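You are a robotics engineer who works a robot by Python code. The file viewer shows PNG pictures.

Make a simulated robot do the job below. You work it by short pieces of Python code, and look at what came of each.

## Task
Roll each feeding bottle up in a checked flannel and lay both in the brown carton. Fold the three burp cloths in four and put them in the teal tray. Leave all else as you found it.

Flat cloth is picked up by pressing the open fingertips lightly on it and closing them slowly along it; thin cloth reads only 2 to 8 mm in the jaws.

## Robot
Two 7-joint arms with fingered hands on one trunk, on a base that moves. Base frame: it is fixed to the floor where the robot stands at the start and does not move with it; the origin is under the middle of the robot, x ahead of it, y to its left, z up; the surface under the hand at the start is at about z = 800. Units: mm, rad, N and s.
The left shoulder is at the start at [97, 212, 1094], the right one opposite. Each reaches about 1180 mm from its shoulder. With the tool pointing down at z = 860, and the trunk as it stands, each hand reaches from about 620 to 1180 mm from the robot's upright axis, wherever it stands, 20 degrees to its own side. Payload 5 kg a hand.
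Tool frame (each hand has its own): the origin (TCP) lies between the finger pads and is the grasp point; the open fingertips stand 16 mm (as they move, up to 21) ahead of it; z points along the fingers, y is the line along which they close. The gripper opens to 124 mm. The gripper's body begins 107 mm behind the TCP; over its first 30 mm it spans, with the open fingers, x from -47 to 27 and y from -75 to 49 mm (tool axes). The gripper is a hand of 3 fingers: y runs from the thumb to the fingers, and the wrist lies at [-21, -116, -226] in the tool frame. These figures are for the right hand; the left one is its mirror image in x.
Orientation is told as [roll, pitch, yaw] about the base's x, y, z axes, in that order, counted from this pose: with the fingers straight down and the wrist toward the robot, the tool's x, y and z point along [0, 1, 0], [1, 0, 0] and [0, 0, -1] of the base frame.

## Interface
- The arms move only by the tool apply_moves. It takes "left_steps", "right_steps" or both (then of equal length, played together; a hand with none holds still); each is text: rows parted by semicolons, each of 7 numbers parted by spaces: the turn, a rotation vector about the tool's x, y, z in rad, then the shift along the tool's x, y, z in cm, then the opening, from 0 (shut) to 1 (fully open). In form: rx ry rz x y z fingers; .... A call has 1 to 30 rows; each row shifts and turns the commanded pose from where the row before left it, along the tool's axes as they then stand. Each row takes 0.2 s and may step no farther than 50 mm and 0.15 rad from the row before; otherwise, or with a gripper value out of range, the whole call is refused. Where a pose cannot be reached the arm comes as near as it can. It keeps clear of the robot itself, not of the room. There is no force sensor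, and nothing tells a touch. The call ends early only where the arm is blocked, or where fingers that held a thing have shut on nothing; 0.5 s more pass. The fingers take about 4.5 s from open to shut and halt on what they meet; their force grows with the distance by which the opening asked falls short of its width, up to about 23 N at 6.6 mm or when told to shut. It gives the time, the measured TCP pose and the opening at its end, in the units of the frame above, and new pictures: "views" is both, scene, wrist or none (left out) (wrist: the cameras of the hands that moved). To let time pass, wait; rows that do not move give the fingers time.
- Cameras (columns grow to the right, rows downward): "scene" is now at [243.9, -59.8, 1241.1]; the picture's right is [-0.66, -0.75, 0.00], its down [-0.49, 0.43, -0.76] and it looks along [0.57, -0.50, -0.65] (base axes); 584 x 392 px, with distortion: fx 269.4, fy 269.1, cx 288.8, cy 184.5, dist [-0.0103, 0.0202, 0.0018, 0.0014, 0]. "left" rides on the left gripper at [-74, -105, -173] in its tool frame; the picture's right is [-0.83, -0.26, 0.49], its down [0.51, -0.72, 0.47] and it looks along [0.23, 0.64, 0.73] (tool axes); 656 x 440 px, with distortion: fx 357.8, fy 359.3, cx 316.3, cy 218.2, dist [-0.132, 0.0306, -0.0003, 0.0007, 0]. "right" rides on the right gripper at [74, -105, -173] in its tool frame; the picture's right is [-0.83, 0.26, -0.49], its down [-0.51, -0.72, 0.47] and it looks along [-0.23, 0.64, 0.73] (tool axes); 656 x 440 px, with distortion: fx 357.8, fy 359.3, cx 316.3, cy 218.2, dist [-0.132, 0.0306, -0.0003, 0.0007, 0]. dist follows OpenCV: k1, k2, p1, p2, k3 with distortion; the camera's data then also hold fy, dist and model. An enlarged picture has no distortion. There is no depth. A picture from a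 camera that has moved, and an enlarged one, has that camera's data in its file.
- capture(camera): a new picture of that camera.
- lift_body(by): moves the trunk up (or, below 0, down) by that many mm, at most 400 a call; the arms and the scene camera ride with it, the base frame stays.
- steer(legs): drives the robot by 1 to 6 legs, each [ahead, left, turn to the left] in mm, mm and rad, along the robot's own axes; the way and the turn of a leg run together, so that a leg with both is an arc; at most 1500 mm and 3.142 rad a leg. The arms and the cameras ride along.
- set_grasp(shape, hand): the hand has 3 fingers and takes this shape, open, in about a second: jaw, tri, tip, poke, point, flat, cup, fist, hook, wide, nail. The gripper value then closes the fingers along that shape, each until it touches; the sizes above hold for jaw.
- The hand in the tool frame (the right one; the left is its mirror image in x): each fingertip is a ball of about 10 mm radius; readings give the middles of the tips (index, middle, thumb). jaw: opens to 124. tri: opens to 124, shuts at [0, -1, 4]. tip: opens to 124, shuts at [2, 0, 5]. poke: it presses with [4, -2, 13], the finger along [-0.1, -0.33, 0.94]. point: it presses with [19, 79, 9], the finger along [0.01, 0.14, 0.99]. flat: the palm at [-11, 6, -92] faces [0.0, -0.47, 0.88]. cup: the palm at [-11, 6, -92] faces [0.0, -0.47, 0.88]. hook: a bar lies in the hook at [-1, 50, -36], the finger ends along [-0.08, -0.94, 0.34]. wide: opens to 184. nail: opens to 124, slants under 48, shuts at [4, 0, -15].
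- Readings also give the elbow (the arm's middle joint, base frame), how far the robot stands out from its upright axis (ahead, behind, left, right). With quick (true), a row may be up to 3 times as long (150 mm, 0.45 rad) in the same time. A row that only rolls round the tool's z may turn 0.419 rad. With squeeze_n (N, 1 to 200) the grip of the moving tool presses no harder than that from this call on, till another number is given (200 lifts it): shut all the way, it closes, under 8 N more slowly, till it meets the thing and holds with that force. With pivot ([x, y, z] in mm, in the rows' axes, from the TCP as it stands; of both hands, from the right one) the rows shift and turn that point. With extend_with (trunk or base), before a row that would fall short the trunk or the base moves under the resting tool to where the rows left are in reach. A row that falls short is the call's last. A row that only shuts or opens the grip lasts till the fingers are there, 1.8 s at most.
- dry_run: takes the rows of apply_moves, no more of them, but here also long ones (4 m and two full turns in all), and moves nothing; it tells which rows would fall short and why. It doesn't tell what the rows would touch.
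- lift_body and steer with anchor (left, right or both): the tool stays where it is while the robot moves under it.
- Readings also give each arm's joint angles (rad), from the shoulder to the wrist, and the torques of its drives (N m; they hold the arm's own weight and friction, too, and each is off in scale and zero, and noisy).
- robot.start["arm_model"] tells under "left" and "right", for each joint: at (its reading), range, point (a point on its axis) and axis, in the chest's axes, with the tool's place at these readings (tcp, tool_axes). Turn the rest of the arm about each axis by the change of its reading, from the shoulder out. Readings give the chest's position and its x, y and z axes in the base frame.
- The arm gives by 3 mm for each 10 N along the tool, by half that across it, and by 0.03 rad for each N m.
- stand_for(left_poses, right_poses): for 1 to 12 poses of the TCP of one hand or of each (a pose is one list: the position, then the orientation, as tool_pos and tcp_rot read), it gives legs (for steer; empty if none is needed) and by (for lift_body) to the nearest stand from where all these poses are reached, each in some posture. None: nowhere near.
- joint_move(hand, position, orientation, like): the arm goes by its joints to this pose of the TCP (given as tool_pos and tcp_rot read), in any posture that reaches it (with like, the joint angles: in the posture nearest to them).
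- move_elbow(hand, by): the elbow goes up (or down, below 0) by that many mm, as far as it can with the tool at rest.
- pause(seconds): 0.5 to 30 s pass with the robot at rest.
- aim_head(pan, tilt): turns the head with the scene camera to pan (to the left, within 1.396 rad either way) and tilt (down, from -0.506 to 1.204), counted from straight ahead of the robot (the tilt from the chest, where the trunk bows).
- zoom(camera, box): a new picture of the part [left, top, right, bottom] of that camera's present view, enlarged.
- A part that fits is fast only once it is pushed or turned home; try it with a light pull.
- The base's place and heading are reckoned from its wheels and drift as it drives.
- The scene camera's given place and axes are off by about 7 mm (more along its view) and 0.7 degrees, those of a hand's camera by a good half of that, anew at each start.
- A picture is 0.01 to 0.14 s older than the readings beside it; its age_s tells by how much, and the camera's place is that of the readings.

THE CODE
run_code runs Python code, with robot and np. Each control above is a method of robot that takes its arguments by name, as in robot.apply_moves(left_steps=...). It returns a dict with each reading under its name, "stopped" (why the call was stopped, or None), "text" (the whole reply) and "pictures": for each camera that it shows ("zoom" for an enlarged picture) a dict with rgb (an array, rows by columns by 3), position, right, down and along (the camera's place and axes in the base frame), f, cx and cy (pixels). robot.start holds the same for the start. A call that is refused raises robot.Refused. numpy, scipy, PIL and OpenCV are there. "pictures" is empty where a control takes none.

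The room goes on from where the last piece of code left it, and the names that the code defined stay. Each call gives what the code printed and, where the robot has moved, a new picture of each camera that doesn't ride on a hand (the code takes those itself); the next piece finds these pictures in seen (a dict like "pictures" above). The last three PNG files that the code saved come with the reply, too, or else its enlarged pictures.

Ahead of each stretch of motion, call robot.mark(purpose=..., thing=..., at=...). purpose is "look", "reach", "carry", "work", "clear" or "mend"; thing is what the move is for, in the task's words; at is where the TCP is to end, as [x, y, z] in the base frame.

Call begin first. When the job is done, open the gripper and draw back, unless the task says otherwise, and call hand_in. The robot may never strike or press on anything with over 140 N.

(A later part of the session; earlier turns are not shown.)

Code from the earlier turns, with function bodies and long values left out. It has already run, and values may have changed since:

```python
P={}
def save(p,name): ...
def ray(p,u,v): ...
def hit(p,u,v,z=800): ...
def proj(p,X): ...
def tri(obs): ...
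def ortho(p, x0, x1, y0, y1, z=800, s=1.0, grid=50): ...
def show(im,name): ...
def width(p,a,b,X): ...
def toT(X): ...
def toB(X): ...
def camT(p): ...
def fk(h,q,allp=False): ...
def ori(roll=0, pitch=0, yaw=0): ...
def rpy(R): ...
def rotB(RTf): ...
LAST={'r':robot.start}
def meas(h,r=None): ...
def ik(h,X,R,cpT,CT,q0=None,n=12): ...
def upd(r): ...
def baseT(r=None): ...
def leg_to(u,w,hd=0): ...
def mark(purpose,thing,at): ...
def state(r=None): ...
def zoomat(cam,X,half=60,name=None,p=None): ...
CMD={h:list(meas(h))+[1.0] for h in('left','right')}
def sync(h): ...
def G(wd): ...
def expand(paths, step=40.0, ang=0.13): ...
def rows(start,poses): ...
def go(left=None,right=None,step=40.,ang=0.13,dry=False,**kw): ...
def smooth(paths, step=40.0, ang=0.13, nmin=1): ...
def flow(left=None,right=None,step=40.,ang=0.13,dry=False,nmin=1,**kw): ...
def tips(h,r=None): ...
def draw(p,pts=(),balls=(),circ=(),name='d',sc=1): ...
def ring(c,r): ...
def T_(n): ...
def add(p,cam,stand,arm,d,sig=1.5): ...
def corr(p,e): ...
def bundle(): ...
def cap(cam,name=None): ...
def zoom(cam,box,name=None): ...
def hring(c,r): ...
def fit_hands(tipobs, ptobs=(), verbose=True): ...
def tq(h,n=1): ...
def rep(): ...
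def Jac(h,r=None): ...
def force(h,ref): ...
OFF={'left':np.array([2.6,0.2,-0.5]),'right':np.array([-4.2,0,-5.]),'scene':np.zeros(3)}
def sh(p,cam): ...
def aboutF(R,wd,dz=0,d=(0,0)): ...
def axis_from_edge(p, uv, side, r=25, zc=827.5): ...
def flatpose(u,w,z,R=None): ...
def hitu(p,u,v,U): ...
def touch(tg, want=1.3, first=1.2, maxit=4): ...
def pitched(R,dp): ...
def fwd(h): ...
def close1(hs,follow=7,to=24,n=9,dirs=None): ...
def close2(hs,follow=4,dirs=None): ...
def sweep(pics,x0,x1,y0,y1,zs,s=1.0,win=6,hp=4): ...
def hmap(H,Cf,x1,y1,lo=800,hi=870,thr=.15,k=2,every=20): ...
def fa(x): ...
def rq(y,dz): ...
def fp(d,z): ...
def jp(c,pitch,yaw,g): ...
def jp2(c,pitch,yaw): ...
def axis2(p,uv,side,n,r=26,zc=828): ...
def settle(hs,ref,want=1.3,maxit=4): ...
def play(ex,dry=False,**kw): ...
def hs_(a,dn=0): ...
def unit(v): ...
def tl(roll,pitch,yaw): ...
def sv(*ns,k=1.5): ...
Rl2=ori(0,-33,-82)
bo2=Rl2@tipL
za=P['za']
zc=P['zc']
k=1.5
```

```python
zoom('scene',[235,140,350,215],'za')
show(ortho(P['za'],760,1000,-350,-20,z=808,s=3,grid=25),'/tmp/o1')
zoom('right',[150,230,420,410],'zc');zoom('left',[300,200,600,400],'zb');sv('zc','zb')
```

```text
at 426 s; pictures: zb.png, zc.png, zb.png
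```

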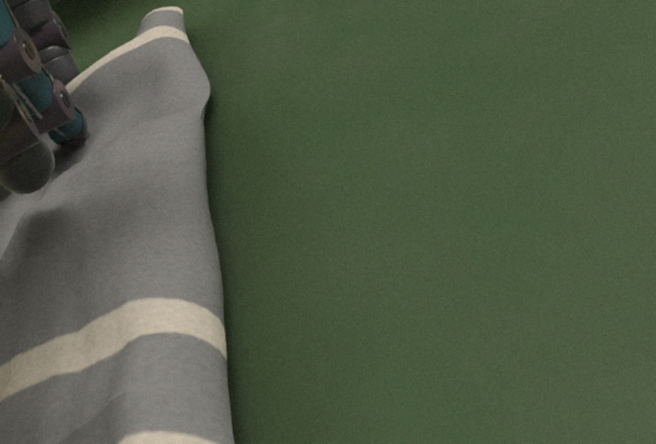

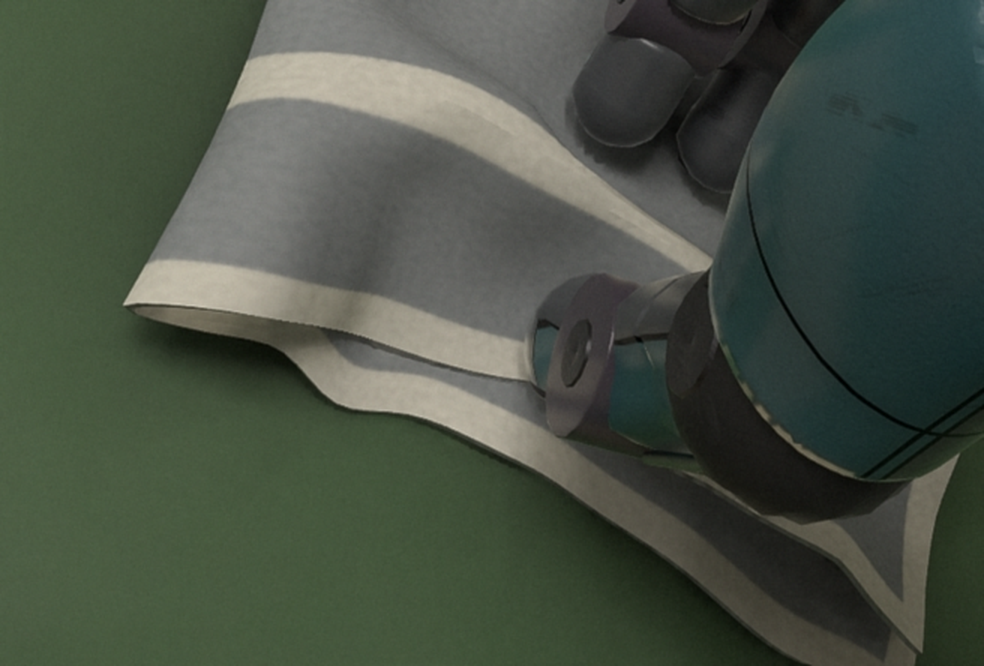

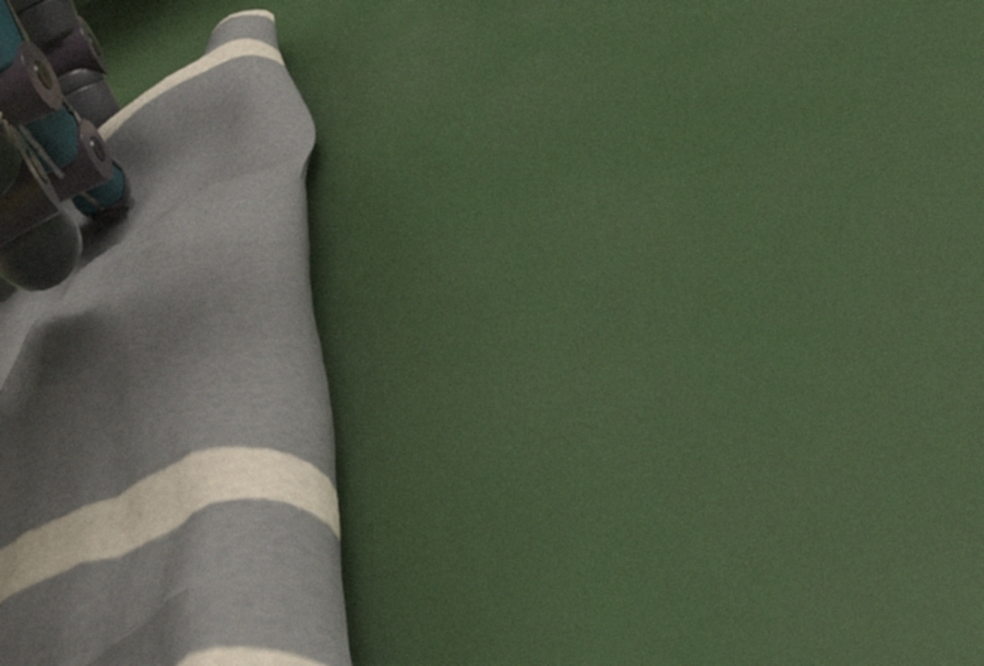

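View /tmp/o1.png

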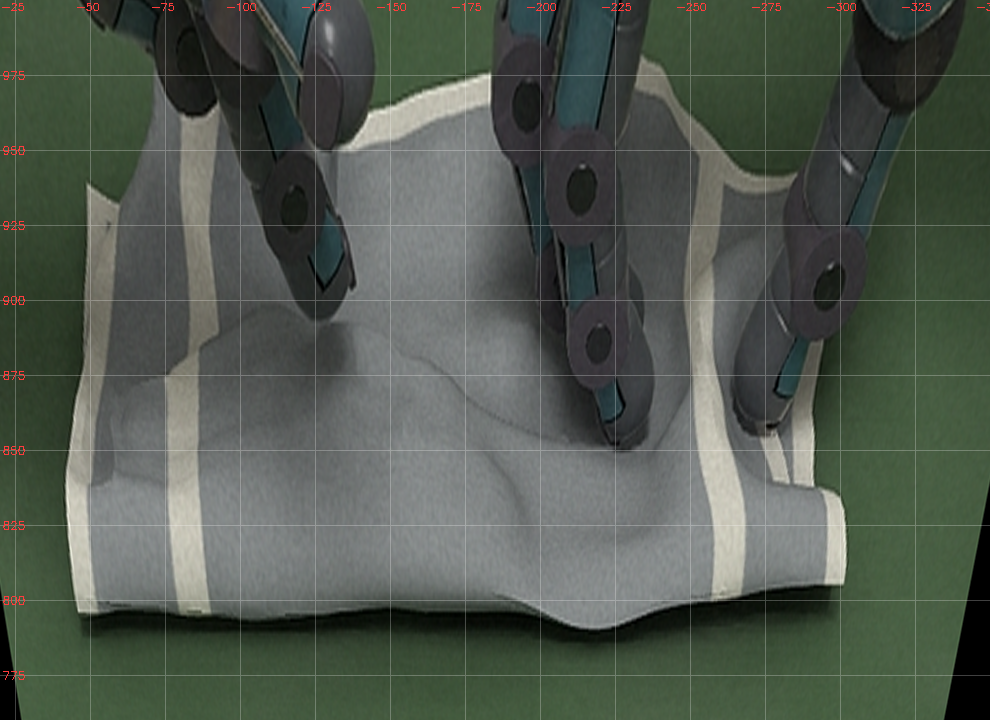

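```python
close2(['right'],follow=4)
zoom('right',[150,200,450,410],'zc');zoomat('scene',[868,-250,820],35,'za');zoomat('left',[868,-260,820],70,'zb')
sv('za','zb','zc');print(tips('right'))
```

```text
right at [ 872.  -245.9  822.7] [-0.1 -2.9 90. ] err [-1.   0.1  1.3] grip 17.7
right [[8.8, 12.9, 3.1], [-15.3, 16.8, 3.3], [0.9, -10.3, 0.5]]
[[ 863.21 -232.85  820.24]
 [ 887.31 -228.95  820.29]
 [ 871.1  -256.16  821.67]]
at 429 s; pictures: scene, za.png, zb.png, zc.png
```

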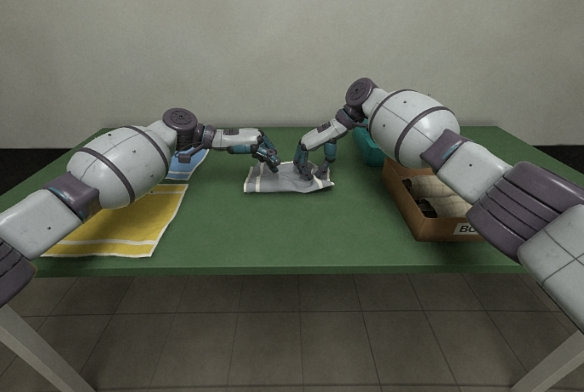

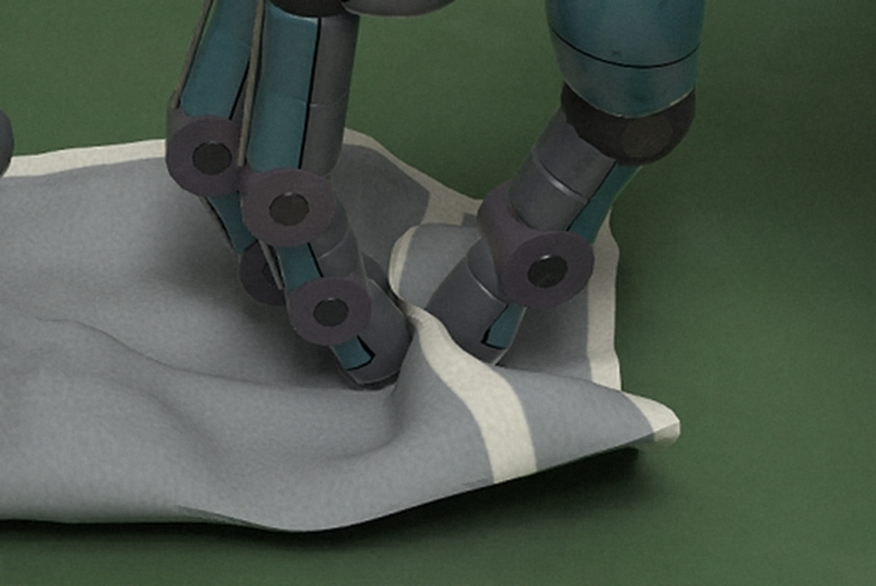

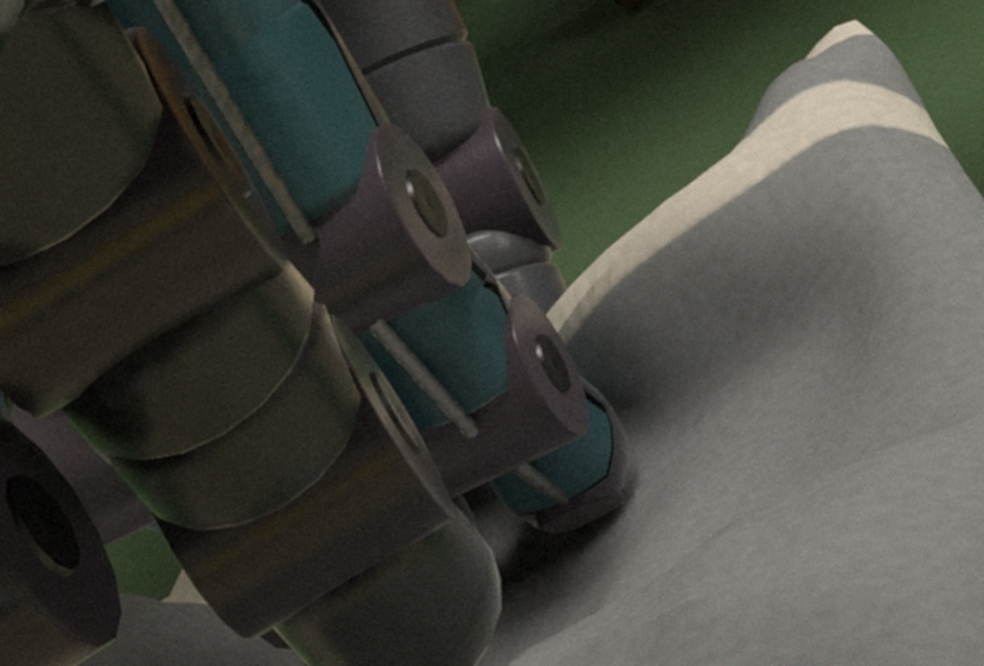

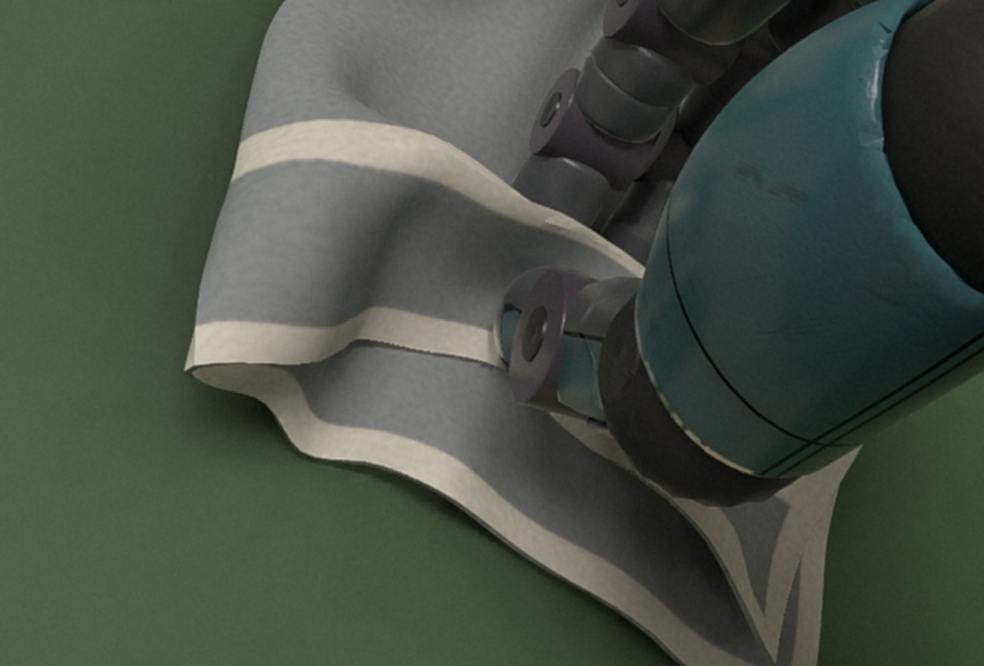

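```python
zc=P['zc'];k=1.5
for nm,px,z in [('top edge',(500,364),813),('low edge',(450,502),810),('low edge',(560,588),810),('low edge',(300,455),808)]:
    print(nm,hit(zc,px[0]/k,px[1]/k,z))
X=CMD['right'][0].copy()
go(right=[(X+[0,0,1.5],None,0,4)],squeeze_n=14)
print(LAST['r']['right_fingertips'])
go(right=[(X+[0,2,22],None,0,4)])
print(LAST['r']['right_fingertips'])
zoom('right',[150,200,450,410],'zc');zoomat('scene',[868,-250,820],35,'za')
sv('za','zc')
```

```text
top edge [ 866.7  -265.93  813.  ]
low edge [ 866.29 -292.38  810.  ]
low edge [ 891.22 -297.62  810.  ]
low edge [ 838.47 -295.43  808.  ]
right at [ 871.8 -246.   823.9] [-0.1 -2.9 90. ] err [-1.2  0.   1. ] grip 9.6
[[7.7, 10.8, 4.1], [-14.6, 11.3, 3.8], [1.0, -7.9, 1.8]]
right at [ 871.4 -244.2  844.8] [-0.2 -2.9 90. ] err [-1.6 -0.2  1.4] grip 4.3
[[8.7, 10.9, 4.9], [-14.5, 7.9, 2.9], [1.2, -7.2, 2.7]]
at 432 s; pictures: scene, za.png, za.png, zc.png
```

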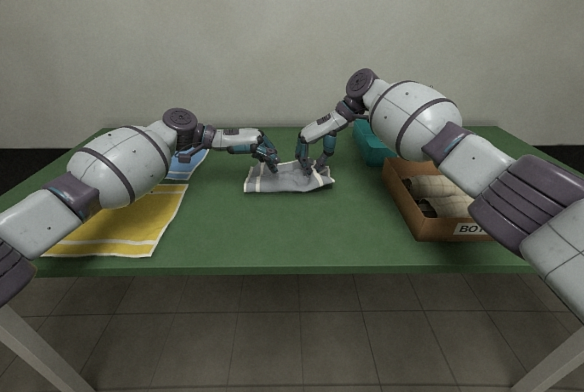

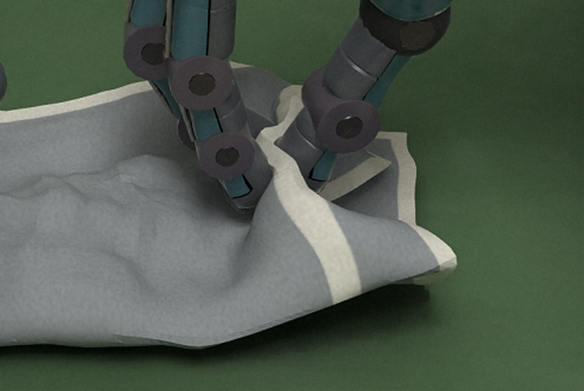

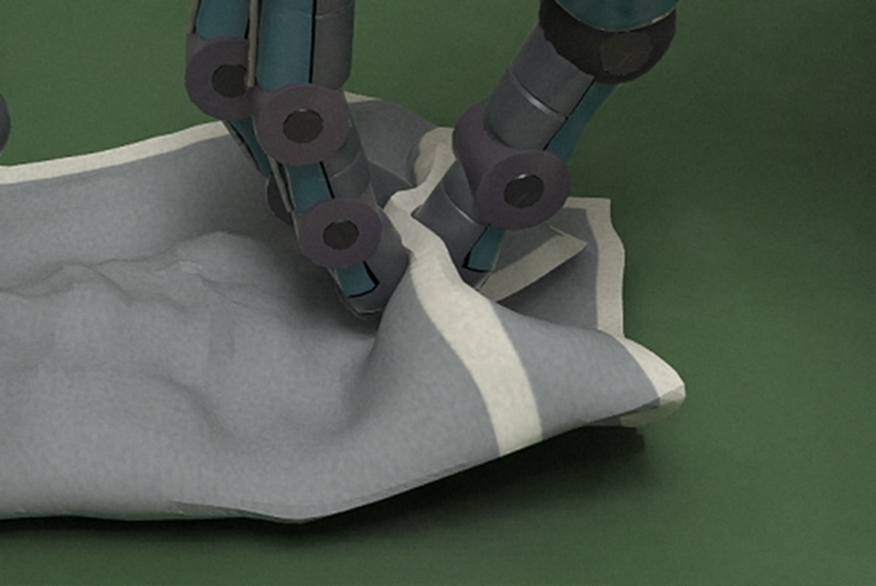

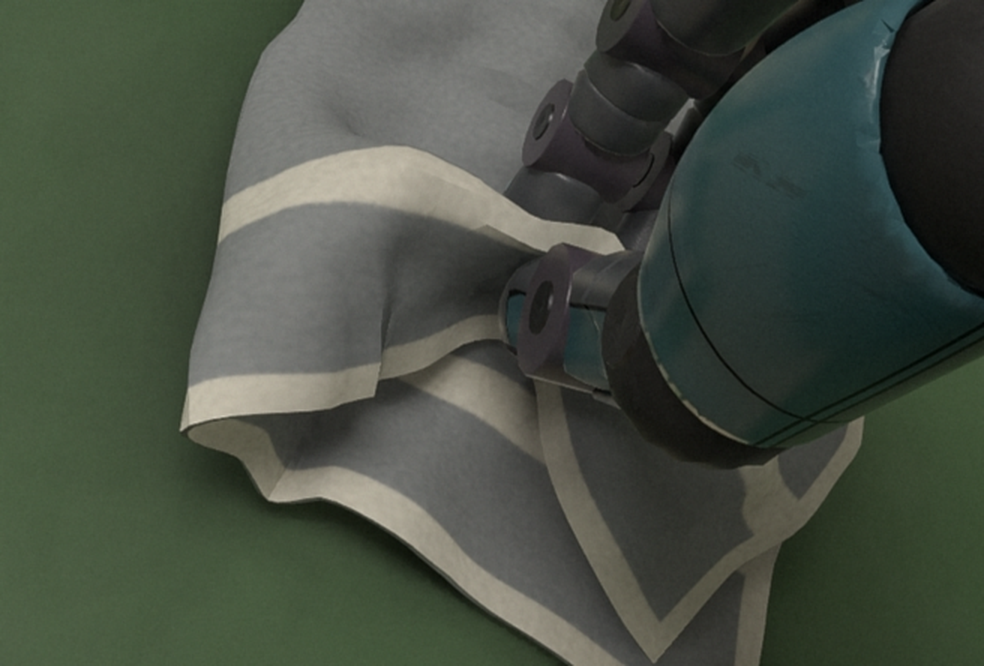

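```python
mark('mend','grey burp cloth, right edge',[872,-268,834])
go(right=[([872,-252,831],ori(0,-2,90),0,2),([872,-266,831],ori(0,-1.6,90),G(40),7),([872,-269,835],ori(0,-1.6,90),G(58),4)],squeeze_n=8)
zoom('right',[150,200,450,410],'zc');zoomat('scene',[868,-250,820],35,'za')
sv('za','zc');print(tips('right'))
```

```text
right at [ 871.4 -268.6  836.5] [-0.1 -1.4 90. ] err [-0.6  0.4  1.5] grip 51.9
[[ 862.33 -231.29  831.38]
 [ 886.43 -231.72  832.31]
 [ 871.31 -306.23  832.  ]]
at 435 s; pictures: scene, za.png, za.png, zc.png
```

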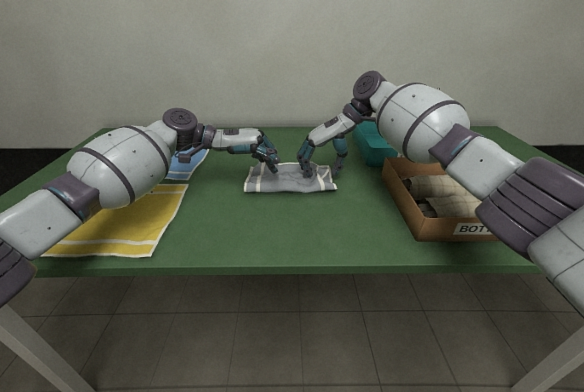

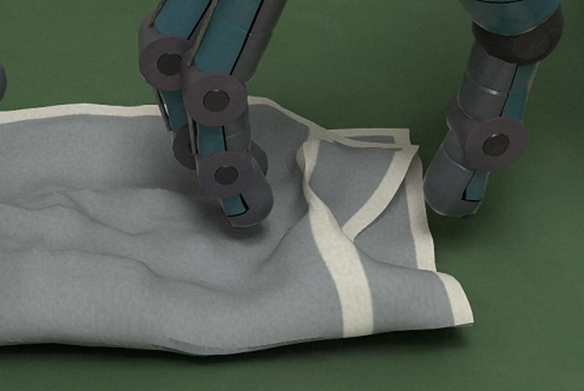

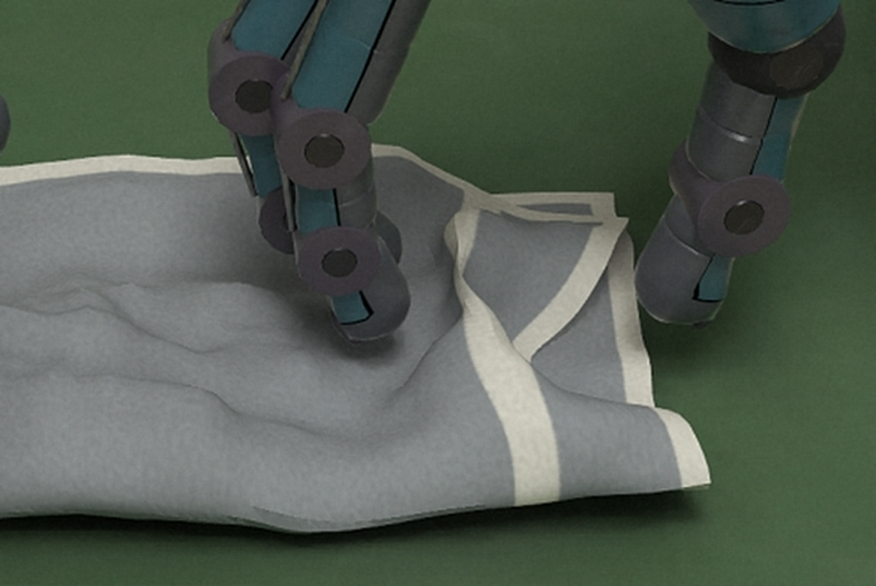

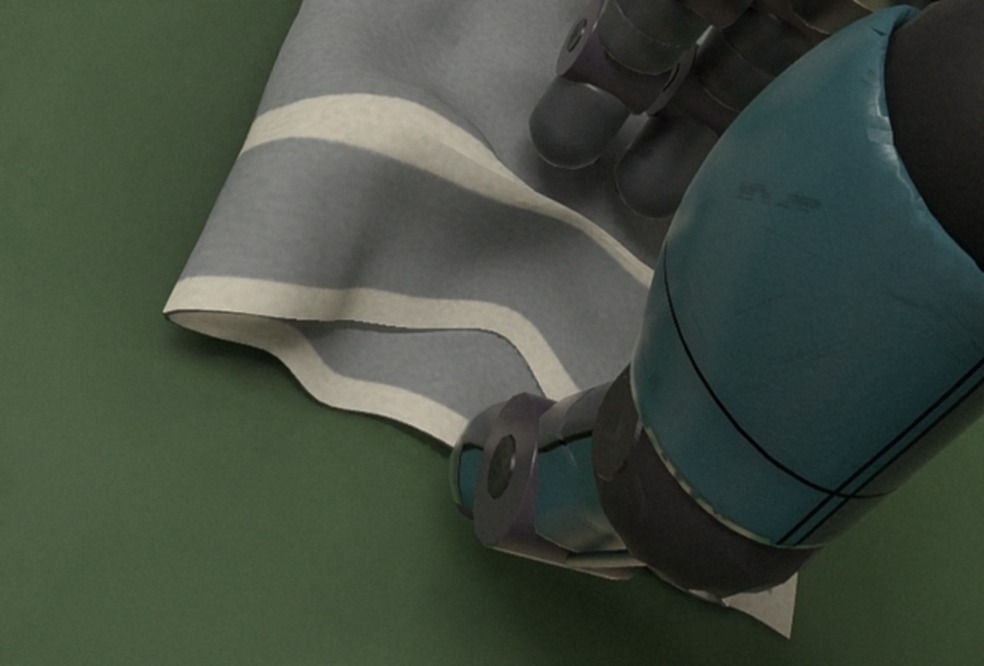

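```python
zc=P['zc'];k=1.5
for nm,px,z in [('top edge',(505,335),813),('top edge',(545,395),813),('low edge',(450,445),810),('low edge',(330,405),808),('low corner',(790,637),809)]:
    print(nm,hit(zc,px[0]/k,px[1]/k,z))
za=P['za']
print(hit(za,645/k,350/k,805),hit(za,635/k,290/k,805))
```

```text
top edge [ 870.84 -275.33  813.  ]
top edge [ 883.35 -283.15  813.  ]
low edge [ 867.88 -300.27  810.  ]
low edge [ 842.95 -302.85  808.  ]
low corner [ 955.17 -304.34  809.  ]
[ 870.69 -300.86  805.  ] [ 898.14 -302.12  805.  ]
at 435 s; pictures: none, as the robot has not moved
```

```python
mark('work','grey burp cloth, right edge',[870,-256,823])
go(right=[([870,-256.5,832],ori(0,-2.4,90),G(55),1)])
print(touch({'right':([870,-256.5],823.0,ori(0,-2.4,90))},want=1.6))
print(tips('right'))
close1(['right'],follow=11)
zoom('right',[150,200,450,410],'zc');zoomat('scene',[868,-250,820],35,'za')
sv('za','zc');print(tips('right'))
```

```text
right at [ 868.7 -255.8  832.8] [-0.2 -2.1 90.1] err [-1.3  0.7  0.8] grip 55.1
right at [ 868.9 -255.9  823.4] [-0.2 -2.1 90.1] err [-1.1  0.6  1.6] grip 55.1
   right z 823.4 err 1.6 F 0.7
{'right': np.float64(823.3999999999999)}
[[ 859.71 -218.54  818.74]
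 [ 883.81 -218.94  819.72]
 [ 868.83 -293.47  818.41]]
right at [ 868.9 -246.1  823. ] [-0.2 -2.9 90. ] err [-1.1 -0.6  1.4] grip 27.5
right [[8.0, 22.1, 4.1], [-15.1, 22.6, 3.7], [-0.3, -21.1, 2.7]]
[[ 860.94 -223.8   820.01]
 [ 884.04 -223.33  820.5 ]
 [ 869.23 -267.02  819.23]]
at 439 s; pictures: scene, za.png, za.png, zc.png
```

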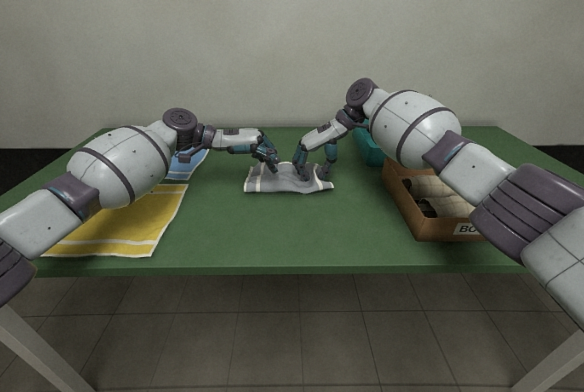

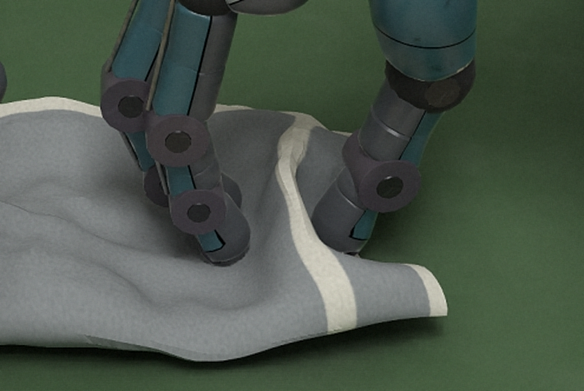

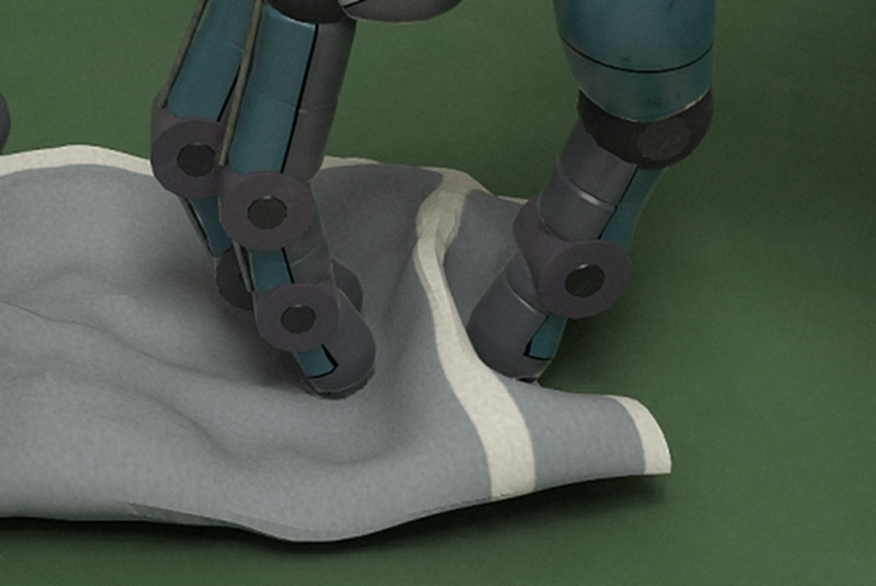

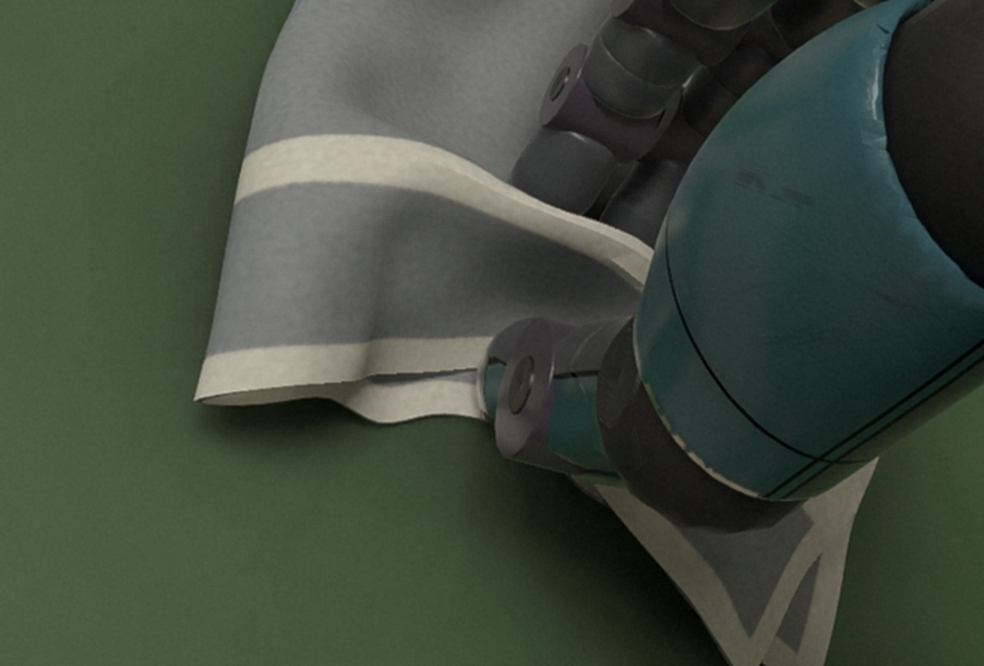

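```python
close2(['right'],follow=9)
X=CMD['right'][0].copy()
go(right=[(X+[0,0,1.0],None,0,4)],left=[(np.array([840,-140,821])-bo2,Rl2,1.0,4)],squeeze_n=14)
print(LAST['r']['right_fingertips'])
go(right=[(X+[0,2,24],None,0,4)])
print(LAST['r']['right_fingertips'],tips('left'))
zoom('right',[150,200,450,410],'zc');zoomat('scene',[868,-220,830],45,'za')
sv('za','zc')
```

```text
right at [ 868.8 -236.1  822.5] [-0.2 -4.  90.1] err [-1.2  0.4  2.1] grip 11.0
right [[7.8, 11.4, 3.8], [-14.9, 12.5, 4.2], [1.3, -10.0, 1.5]]
left at [ 839.  -127.8  819.5] [ -0.2 -32.8 -82.1] err [-0.9 -2.8 -0.7] grip 0.0
right at [ 868.8 -236.2  823.3] [-0.2 -4.  90.1] err [-1.2  0.3  1.9] grip 6.1
[[7.8, 11.4, 3.8], [-14.7, 10.3, 5.0], [0.3, -9.1, 2.1]]
right at [ 868.6 -234.5  845.2] [-0.2 -4.  90.1] err [-1.4  0.   0.8] grip 3.2
[[9.0, 9.8, 4.7], [-16.6, 8.7, 3.8], [0.3, -9.1, 2.1]] [[ 837.97 -141.05  819.7 ]
 [ 848.48  -92.24  864.62]
 [ 790.45 -152.7   874.3 ]]
at 444 s; pictures: scene, za.png, za.png, zc.png
```

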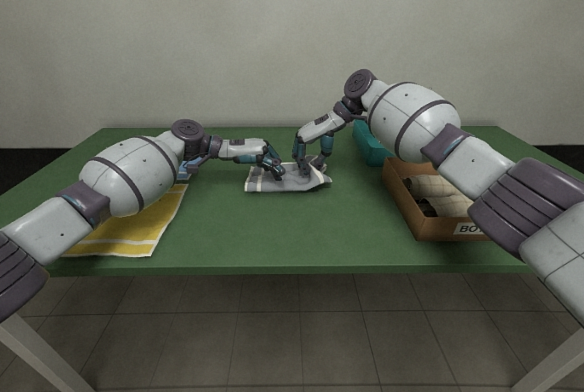

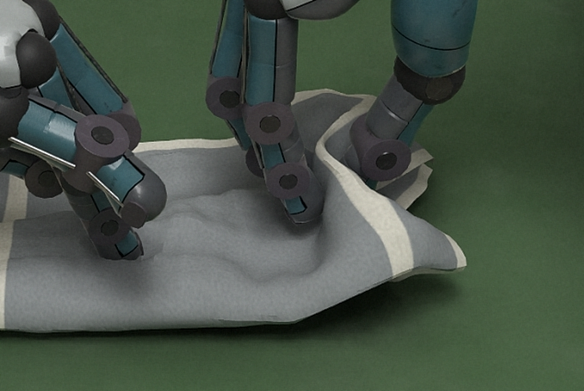

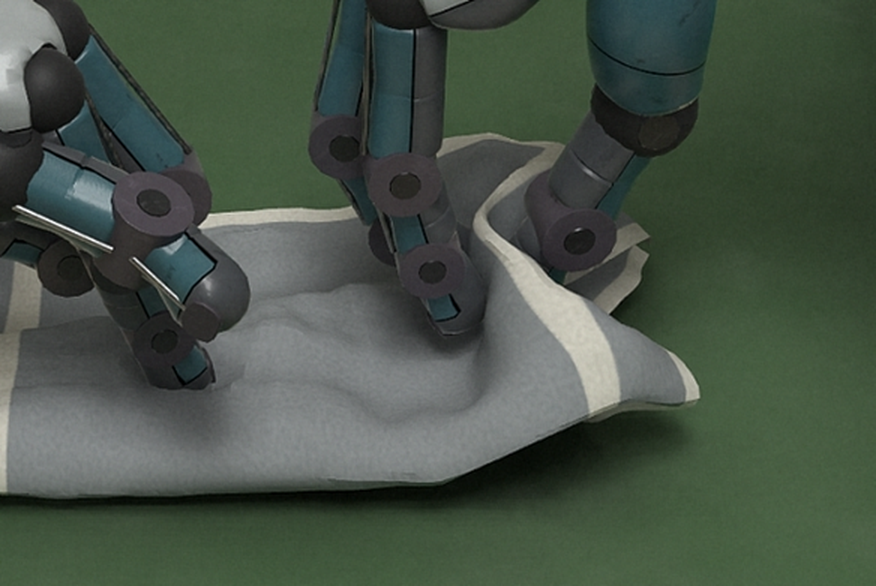

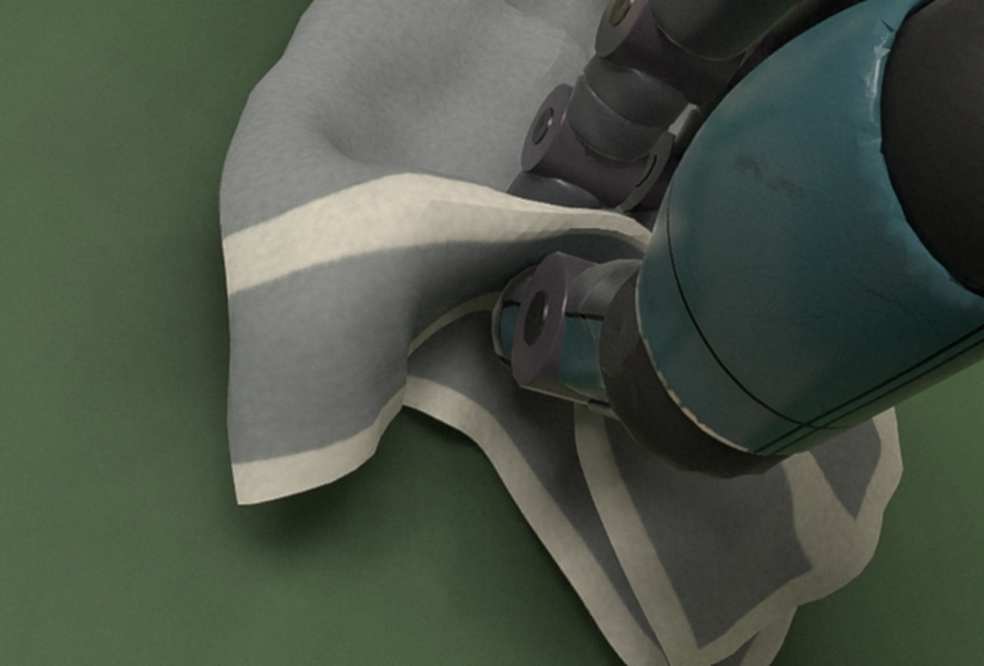

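```python
zc=P['zc'];k=1.5
for nm,px in [('low edge',(405,405)),('low edge',(480,445)),('low edge',(540,550)),('low edge',(600,660))]:
    print(nm,hit(zc,px[0]/k,px[1]/k,810),hit(zc,px[0]/k,px[1]/k,825))
cap('right','nr');cap('left','nl');zoomat('scene',[880,-260,825],22,'za')
sv('nr','nl','za',k=1.8)
```

```text
low edge [ 855.97 -258.54  810.  ] [ 851.29 -265.57  825.  ]
low edge [ 874.17 -258.97  810.  ] [ 868.13 -265.97  825.  ]
low edge [ 893.07 -273.01  810.  ] [ 885.62 -278.96  825.  ]
low edge [ 911.28 -287.24  810.  ] [ 902.47 -292.12  825.  ]
at 444 s; pictures: nr.png, nl.png, za.png
```

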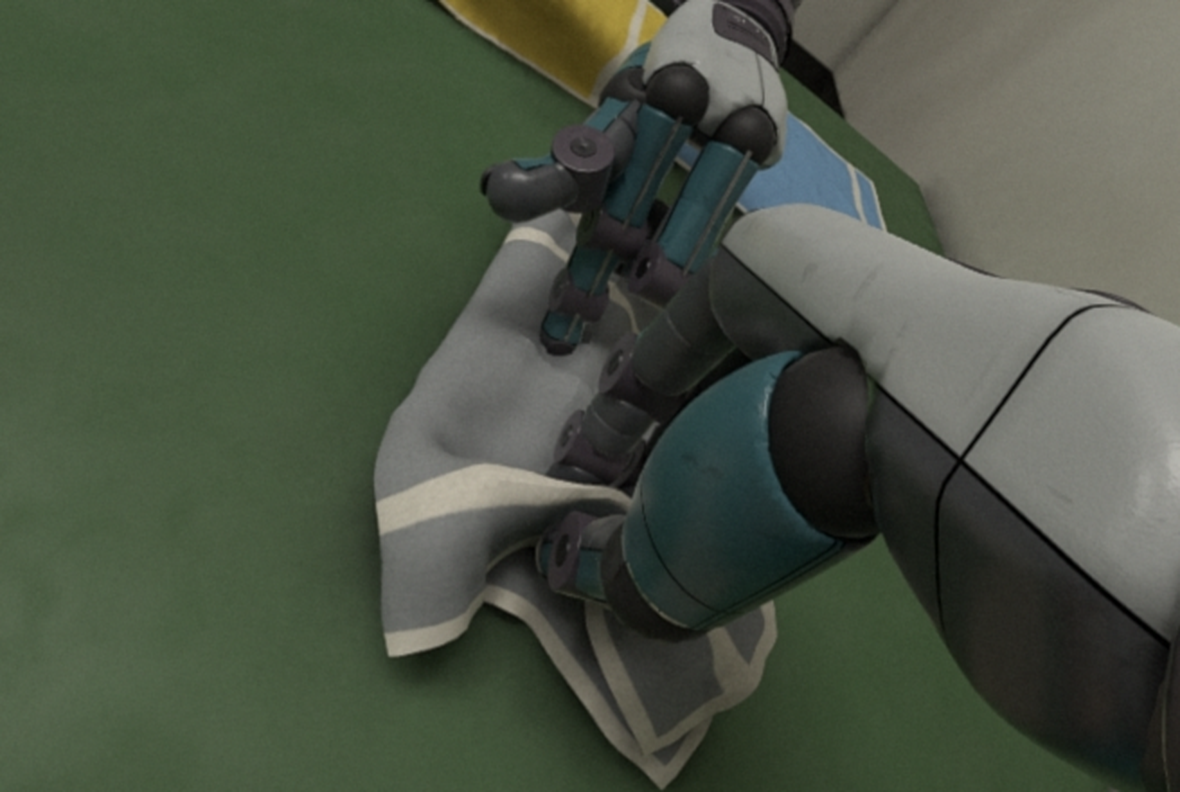

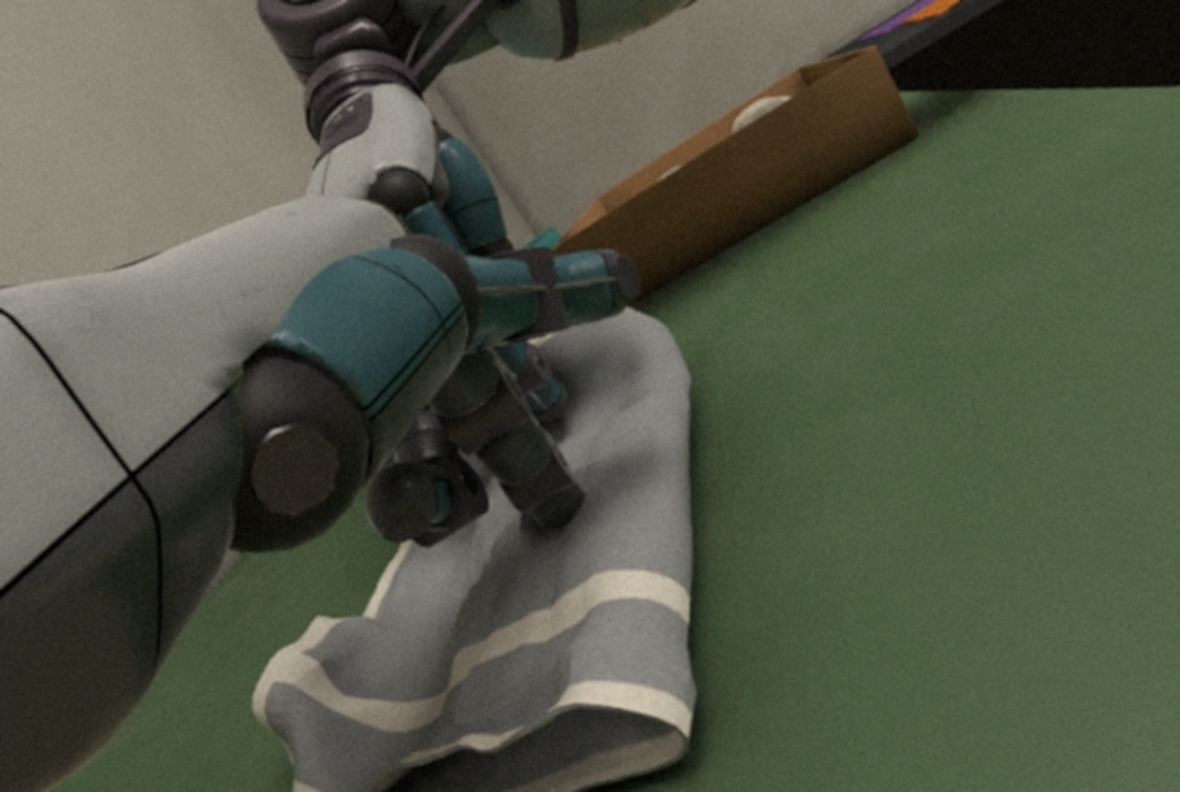

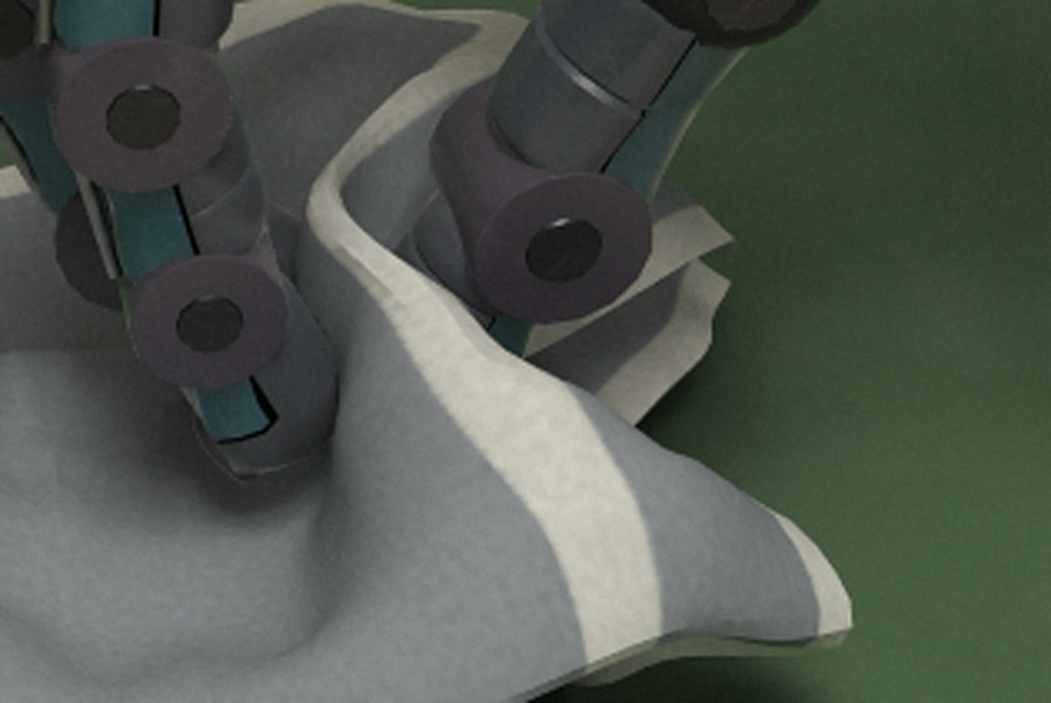

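```python
mark('work','grey burp cloth, second fold',[870,-212,878])
go(right=[([870,-212,878],ori(0,-6,90),0,4)])
print(LAST['r']['right_fingertips'],tips('left'))
cap('right','nr');cap('left','nl');zoomat('scene',[868,-190,840],55,'za')
sv('nr','nl','za',k=1.8)
```

```text
right at [ 868.9 -211.5  878.5] [-0.3 -5.7 90.1] err [-1.1  0.5  0.5] grip 2.9
[[8.0, 11.2, 6.3], [-14.9, 9.2, 3.6], [1.7, -9.8, 3.4]] [[ 838.27 -141.16  819.96]
 [ 848.73  -92.06  864.22]
 [ 790.71 -152.51  873.9 ]]
at 446 s; pictures: scene, nr.png, nl.png, za.png
```

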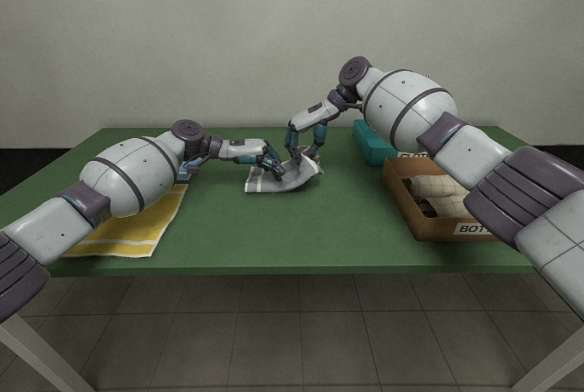

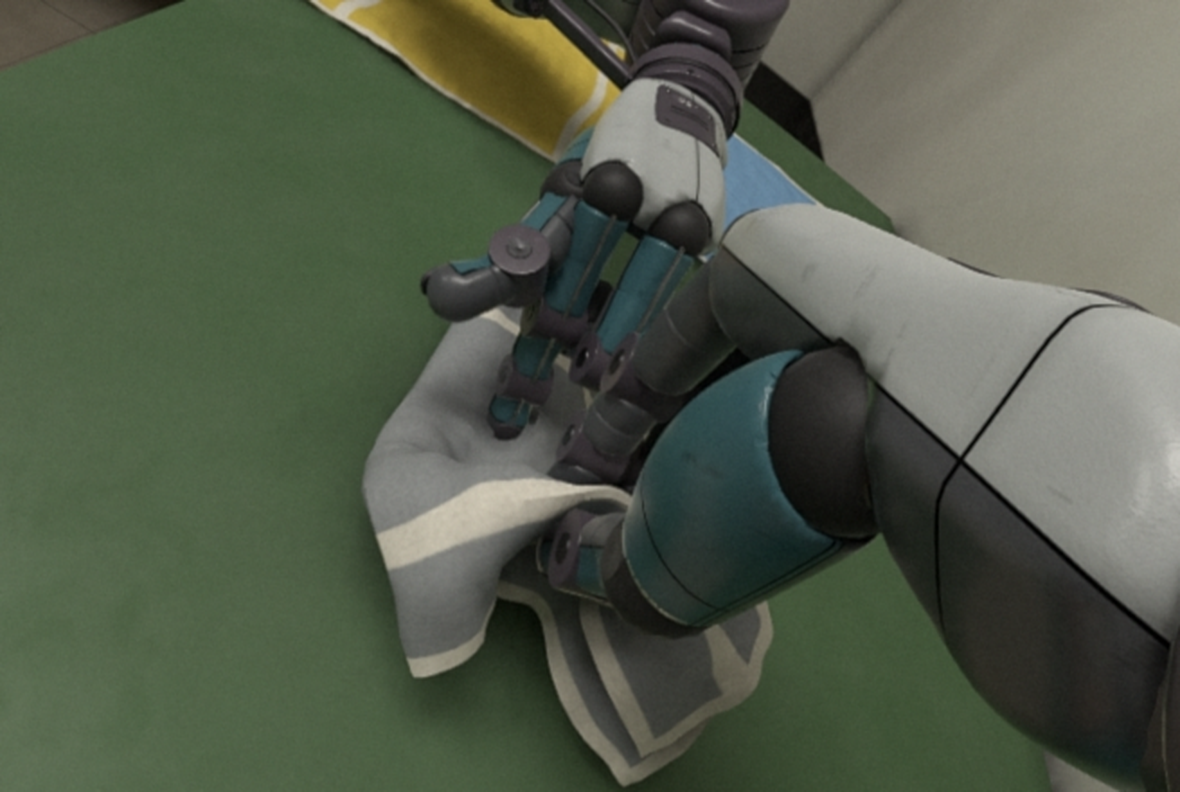

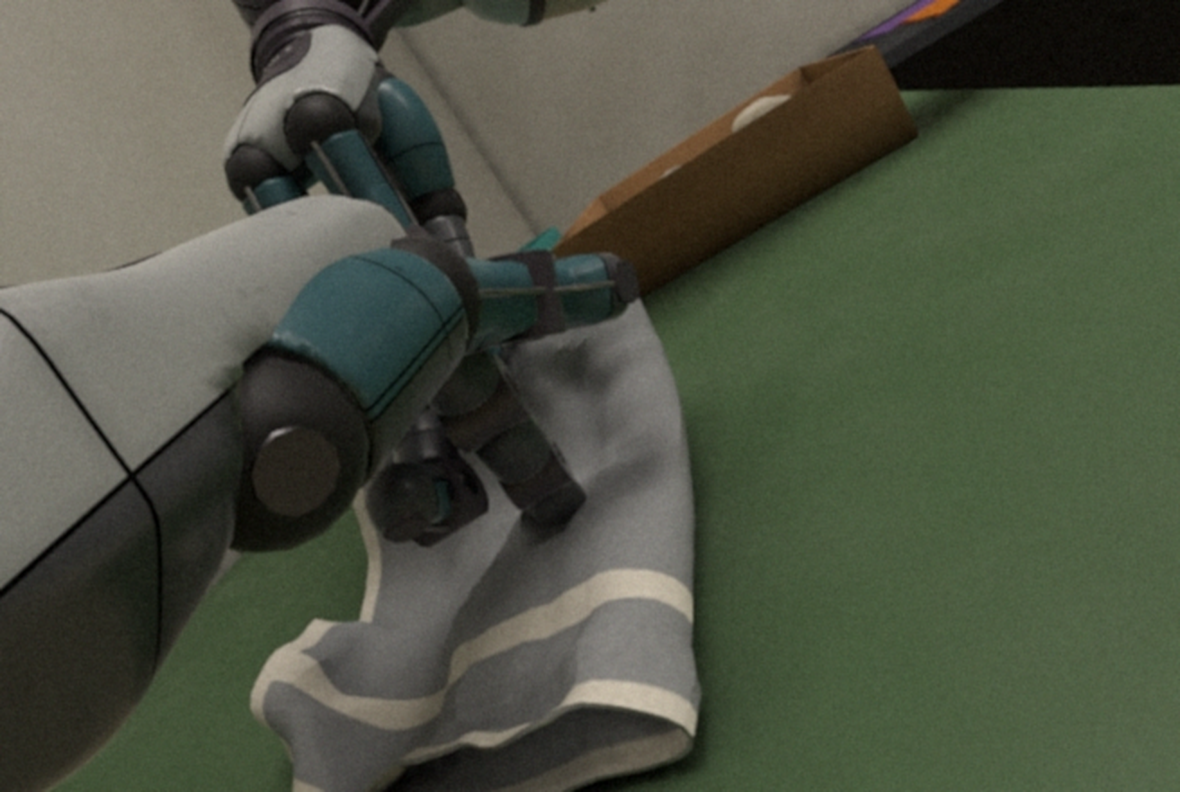

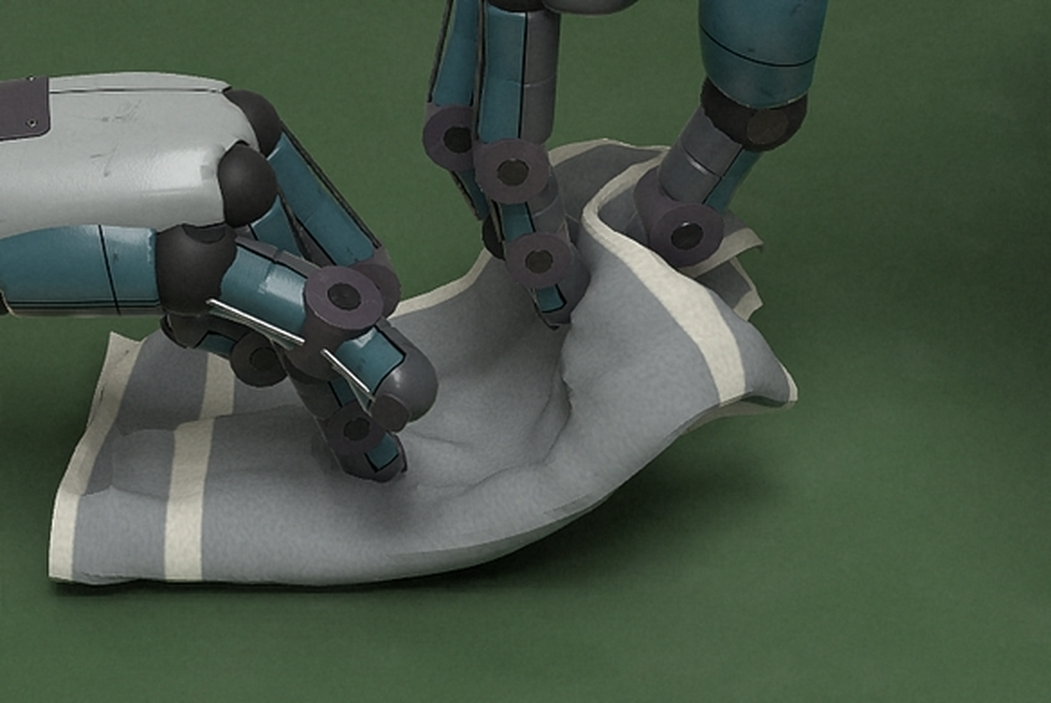

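```python
for p in (5,15,25,35):
    print(p,go(right=[([870,-180,898],ori(0,p/2,90),0),([870,-120,850],ori(0,p,90),0)],dry=True)['text'].split('\n')[0])
print([j['range'] for j in robot.start['arm_model']['right']['joints']] if 'joints' in robot.start['arm_model']['right'] else robot.start['arm_model']['right'])
```

```text
4 rows: every row is in reach
right fingertips at the last pose, as now bent (base frame): [[793.0, -352.0, 845.0], [814.0, -361.0, 846.0], [794.0, -373.0, 848.0]]
5 every row is in reach
4 rows: every row is in reach
right fingertips at the last pose, as now bent (base frame): [[792.0, -354.0, 843.0], [814.0, -362.0, 844.0], [794.0, -374.0, 850.0]]
15 every row is in reach
5 rows: every row is in reach
right fingertips at the last pose, as now bent (base frame): [[792.0, -355.0, 841.0], [814.0, -363.0, 843.0], [794.0, -374.0, 852.0]]
25 every row is in reach
7 rows: right hand would fall short: row 7 (row 7: the arm is stretched; short by 6.0 mm and 0.017 rad; the last pose is in reach with the trunk moved by -50.0 mm; with extend_with the robot looks for a place from which the rows are in reach)
right fingertips at the last pose, as now bent (base frame): [[792.0, -357.0, 840.0], [813.0, -364.0, 842.0], [794.0, -373.0, 853.0]]
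35 right hand would fall short: row 7 (row 7: the arm is stretched; short by 6.0 mm and 0.017 rad; the last pose is in reach with the trunk moved by -50.0 mm; with extend_with the robot looks for a place from which the rows are in reach)
{'at': [0.85207, 2.48378, -0.60074, 2.02231, -0.55484, 0.44419, 2.81661], 'range': [[-1.15192, 2.96706], [-0.40143, 2.56563], [-2.56563, 2.56563], [0.03491, 2.51327], [-2.86234, 2.86234], [-2.00713, 2.00713], [-3.00197, 3.00197]], 'point': [[20.0, -128.0, 0.0], [20.0, -211.7, 0.0], [-65.5, -299.5, 74.8], [-236.1, -520.3, 263.4], [-103.9, -566.2, 304.3], [191.2, -607.0, 342.2], [243.8, -606.8, 326.2]], 'axis': [[0.0, -1.0, 0.0], [-0.6585, 0.0, -0.7526], [-0.5956, -0.6114, 0.5211], [-0.0074, 0.6528, 0.7575], [0.9827, -0.1356, 0.1265], [0.0913, 0.9475, 0.3065], [0.9566, 0.002, -0.2912]], 'slides': [False, False, False, False, False, False, False], 'tcp': [417.5, -585.1, 228.2], 'tool_axes': [[-0.0017, 1.0, 0.0012], [0.8083, 0.0007, 0.5887], [0.5887, 0.002, -0.8083]]}
at 446 s; pictures: scene
```

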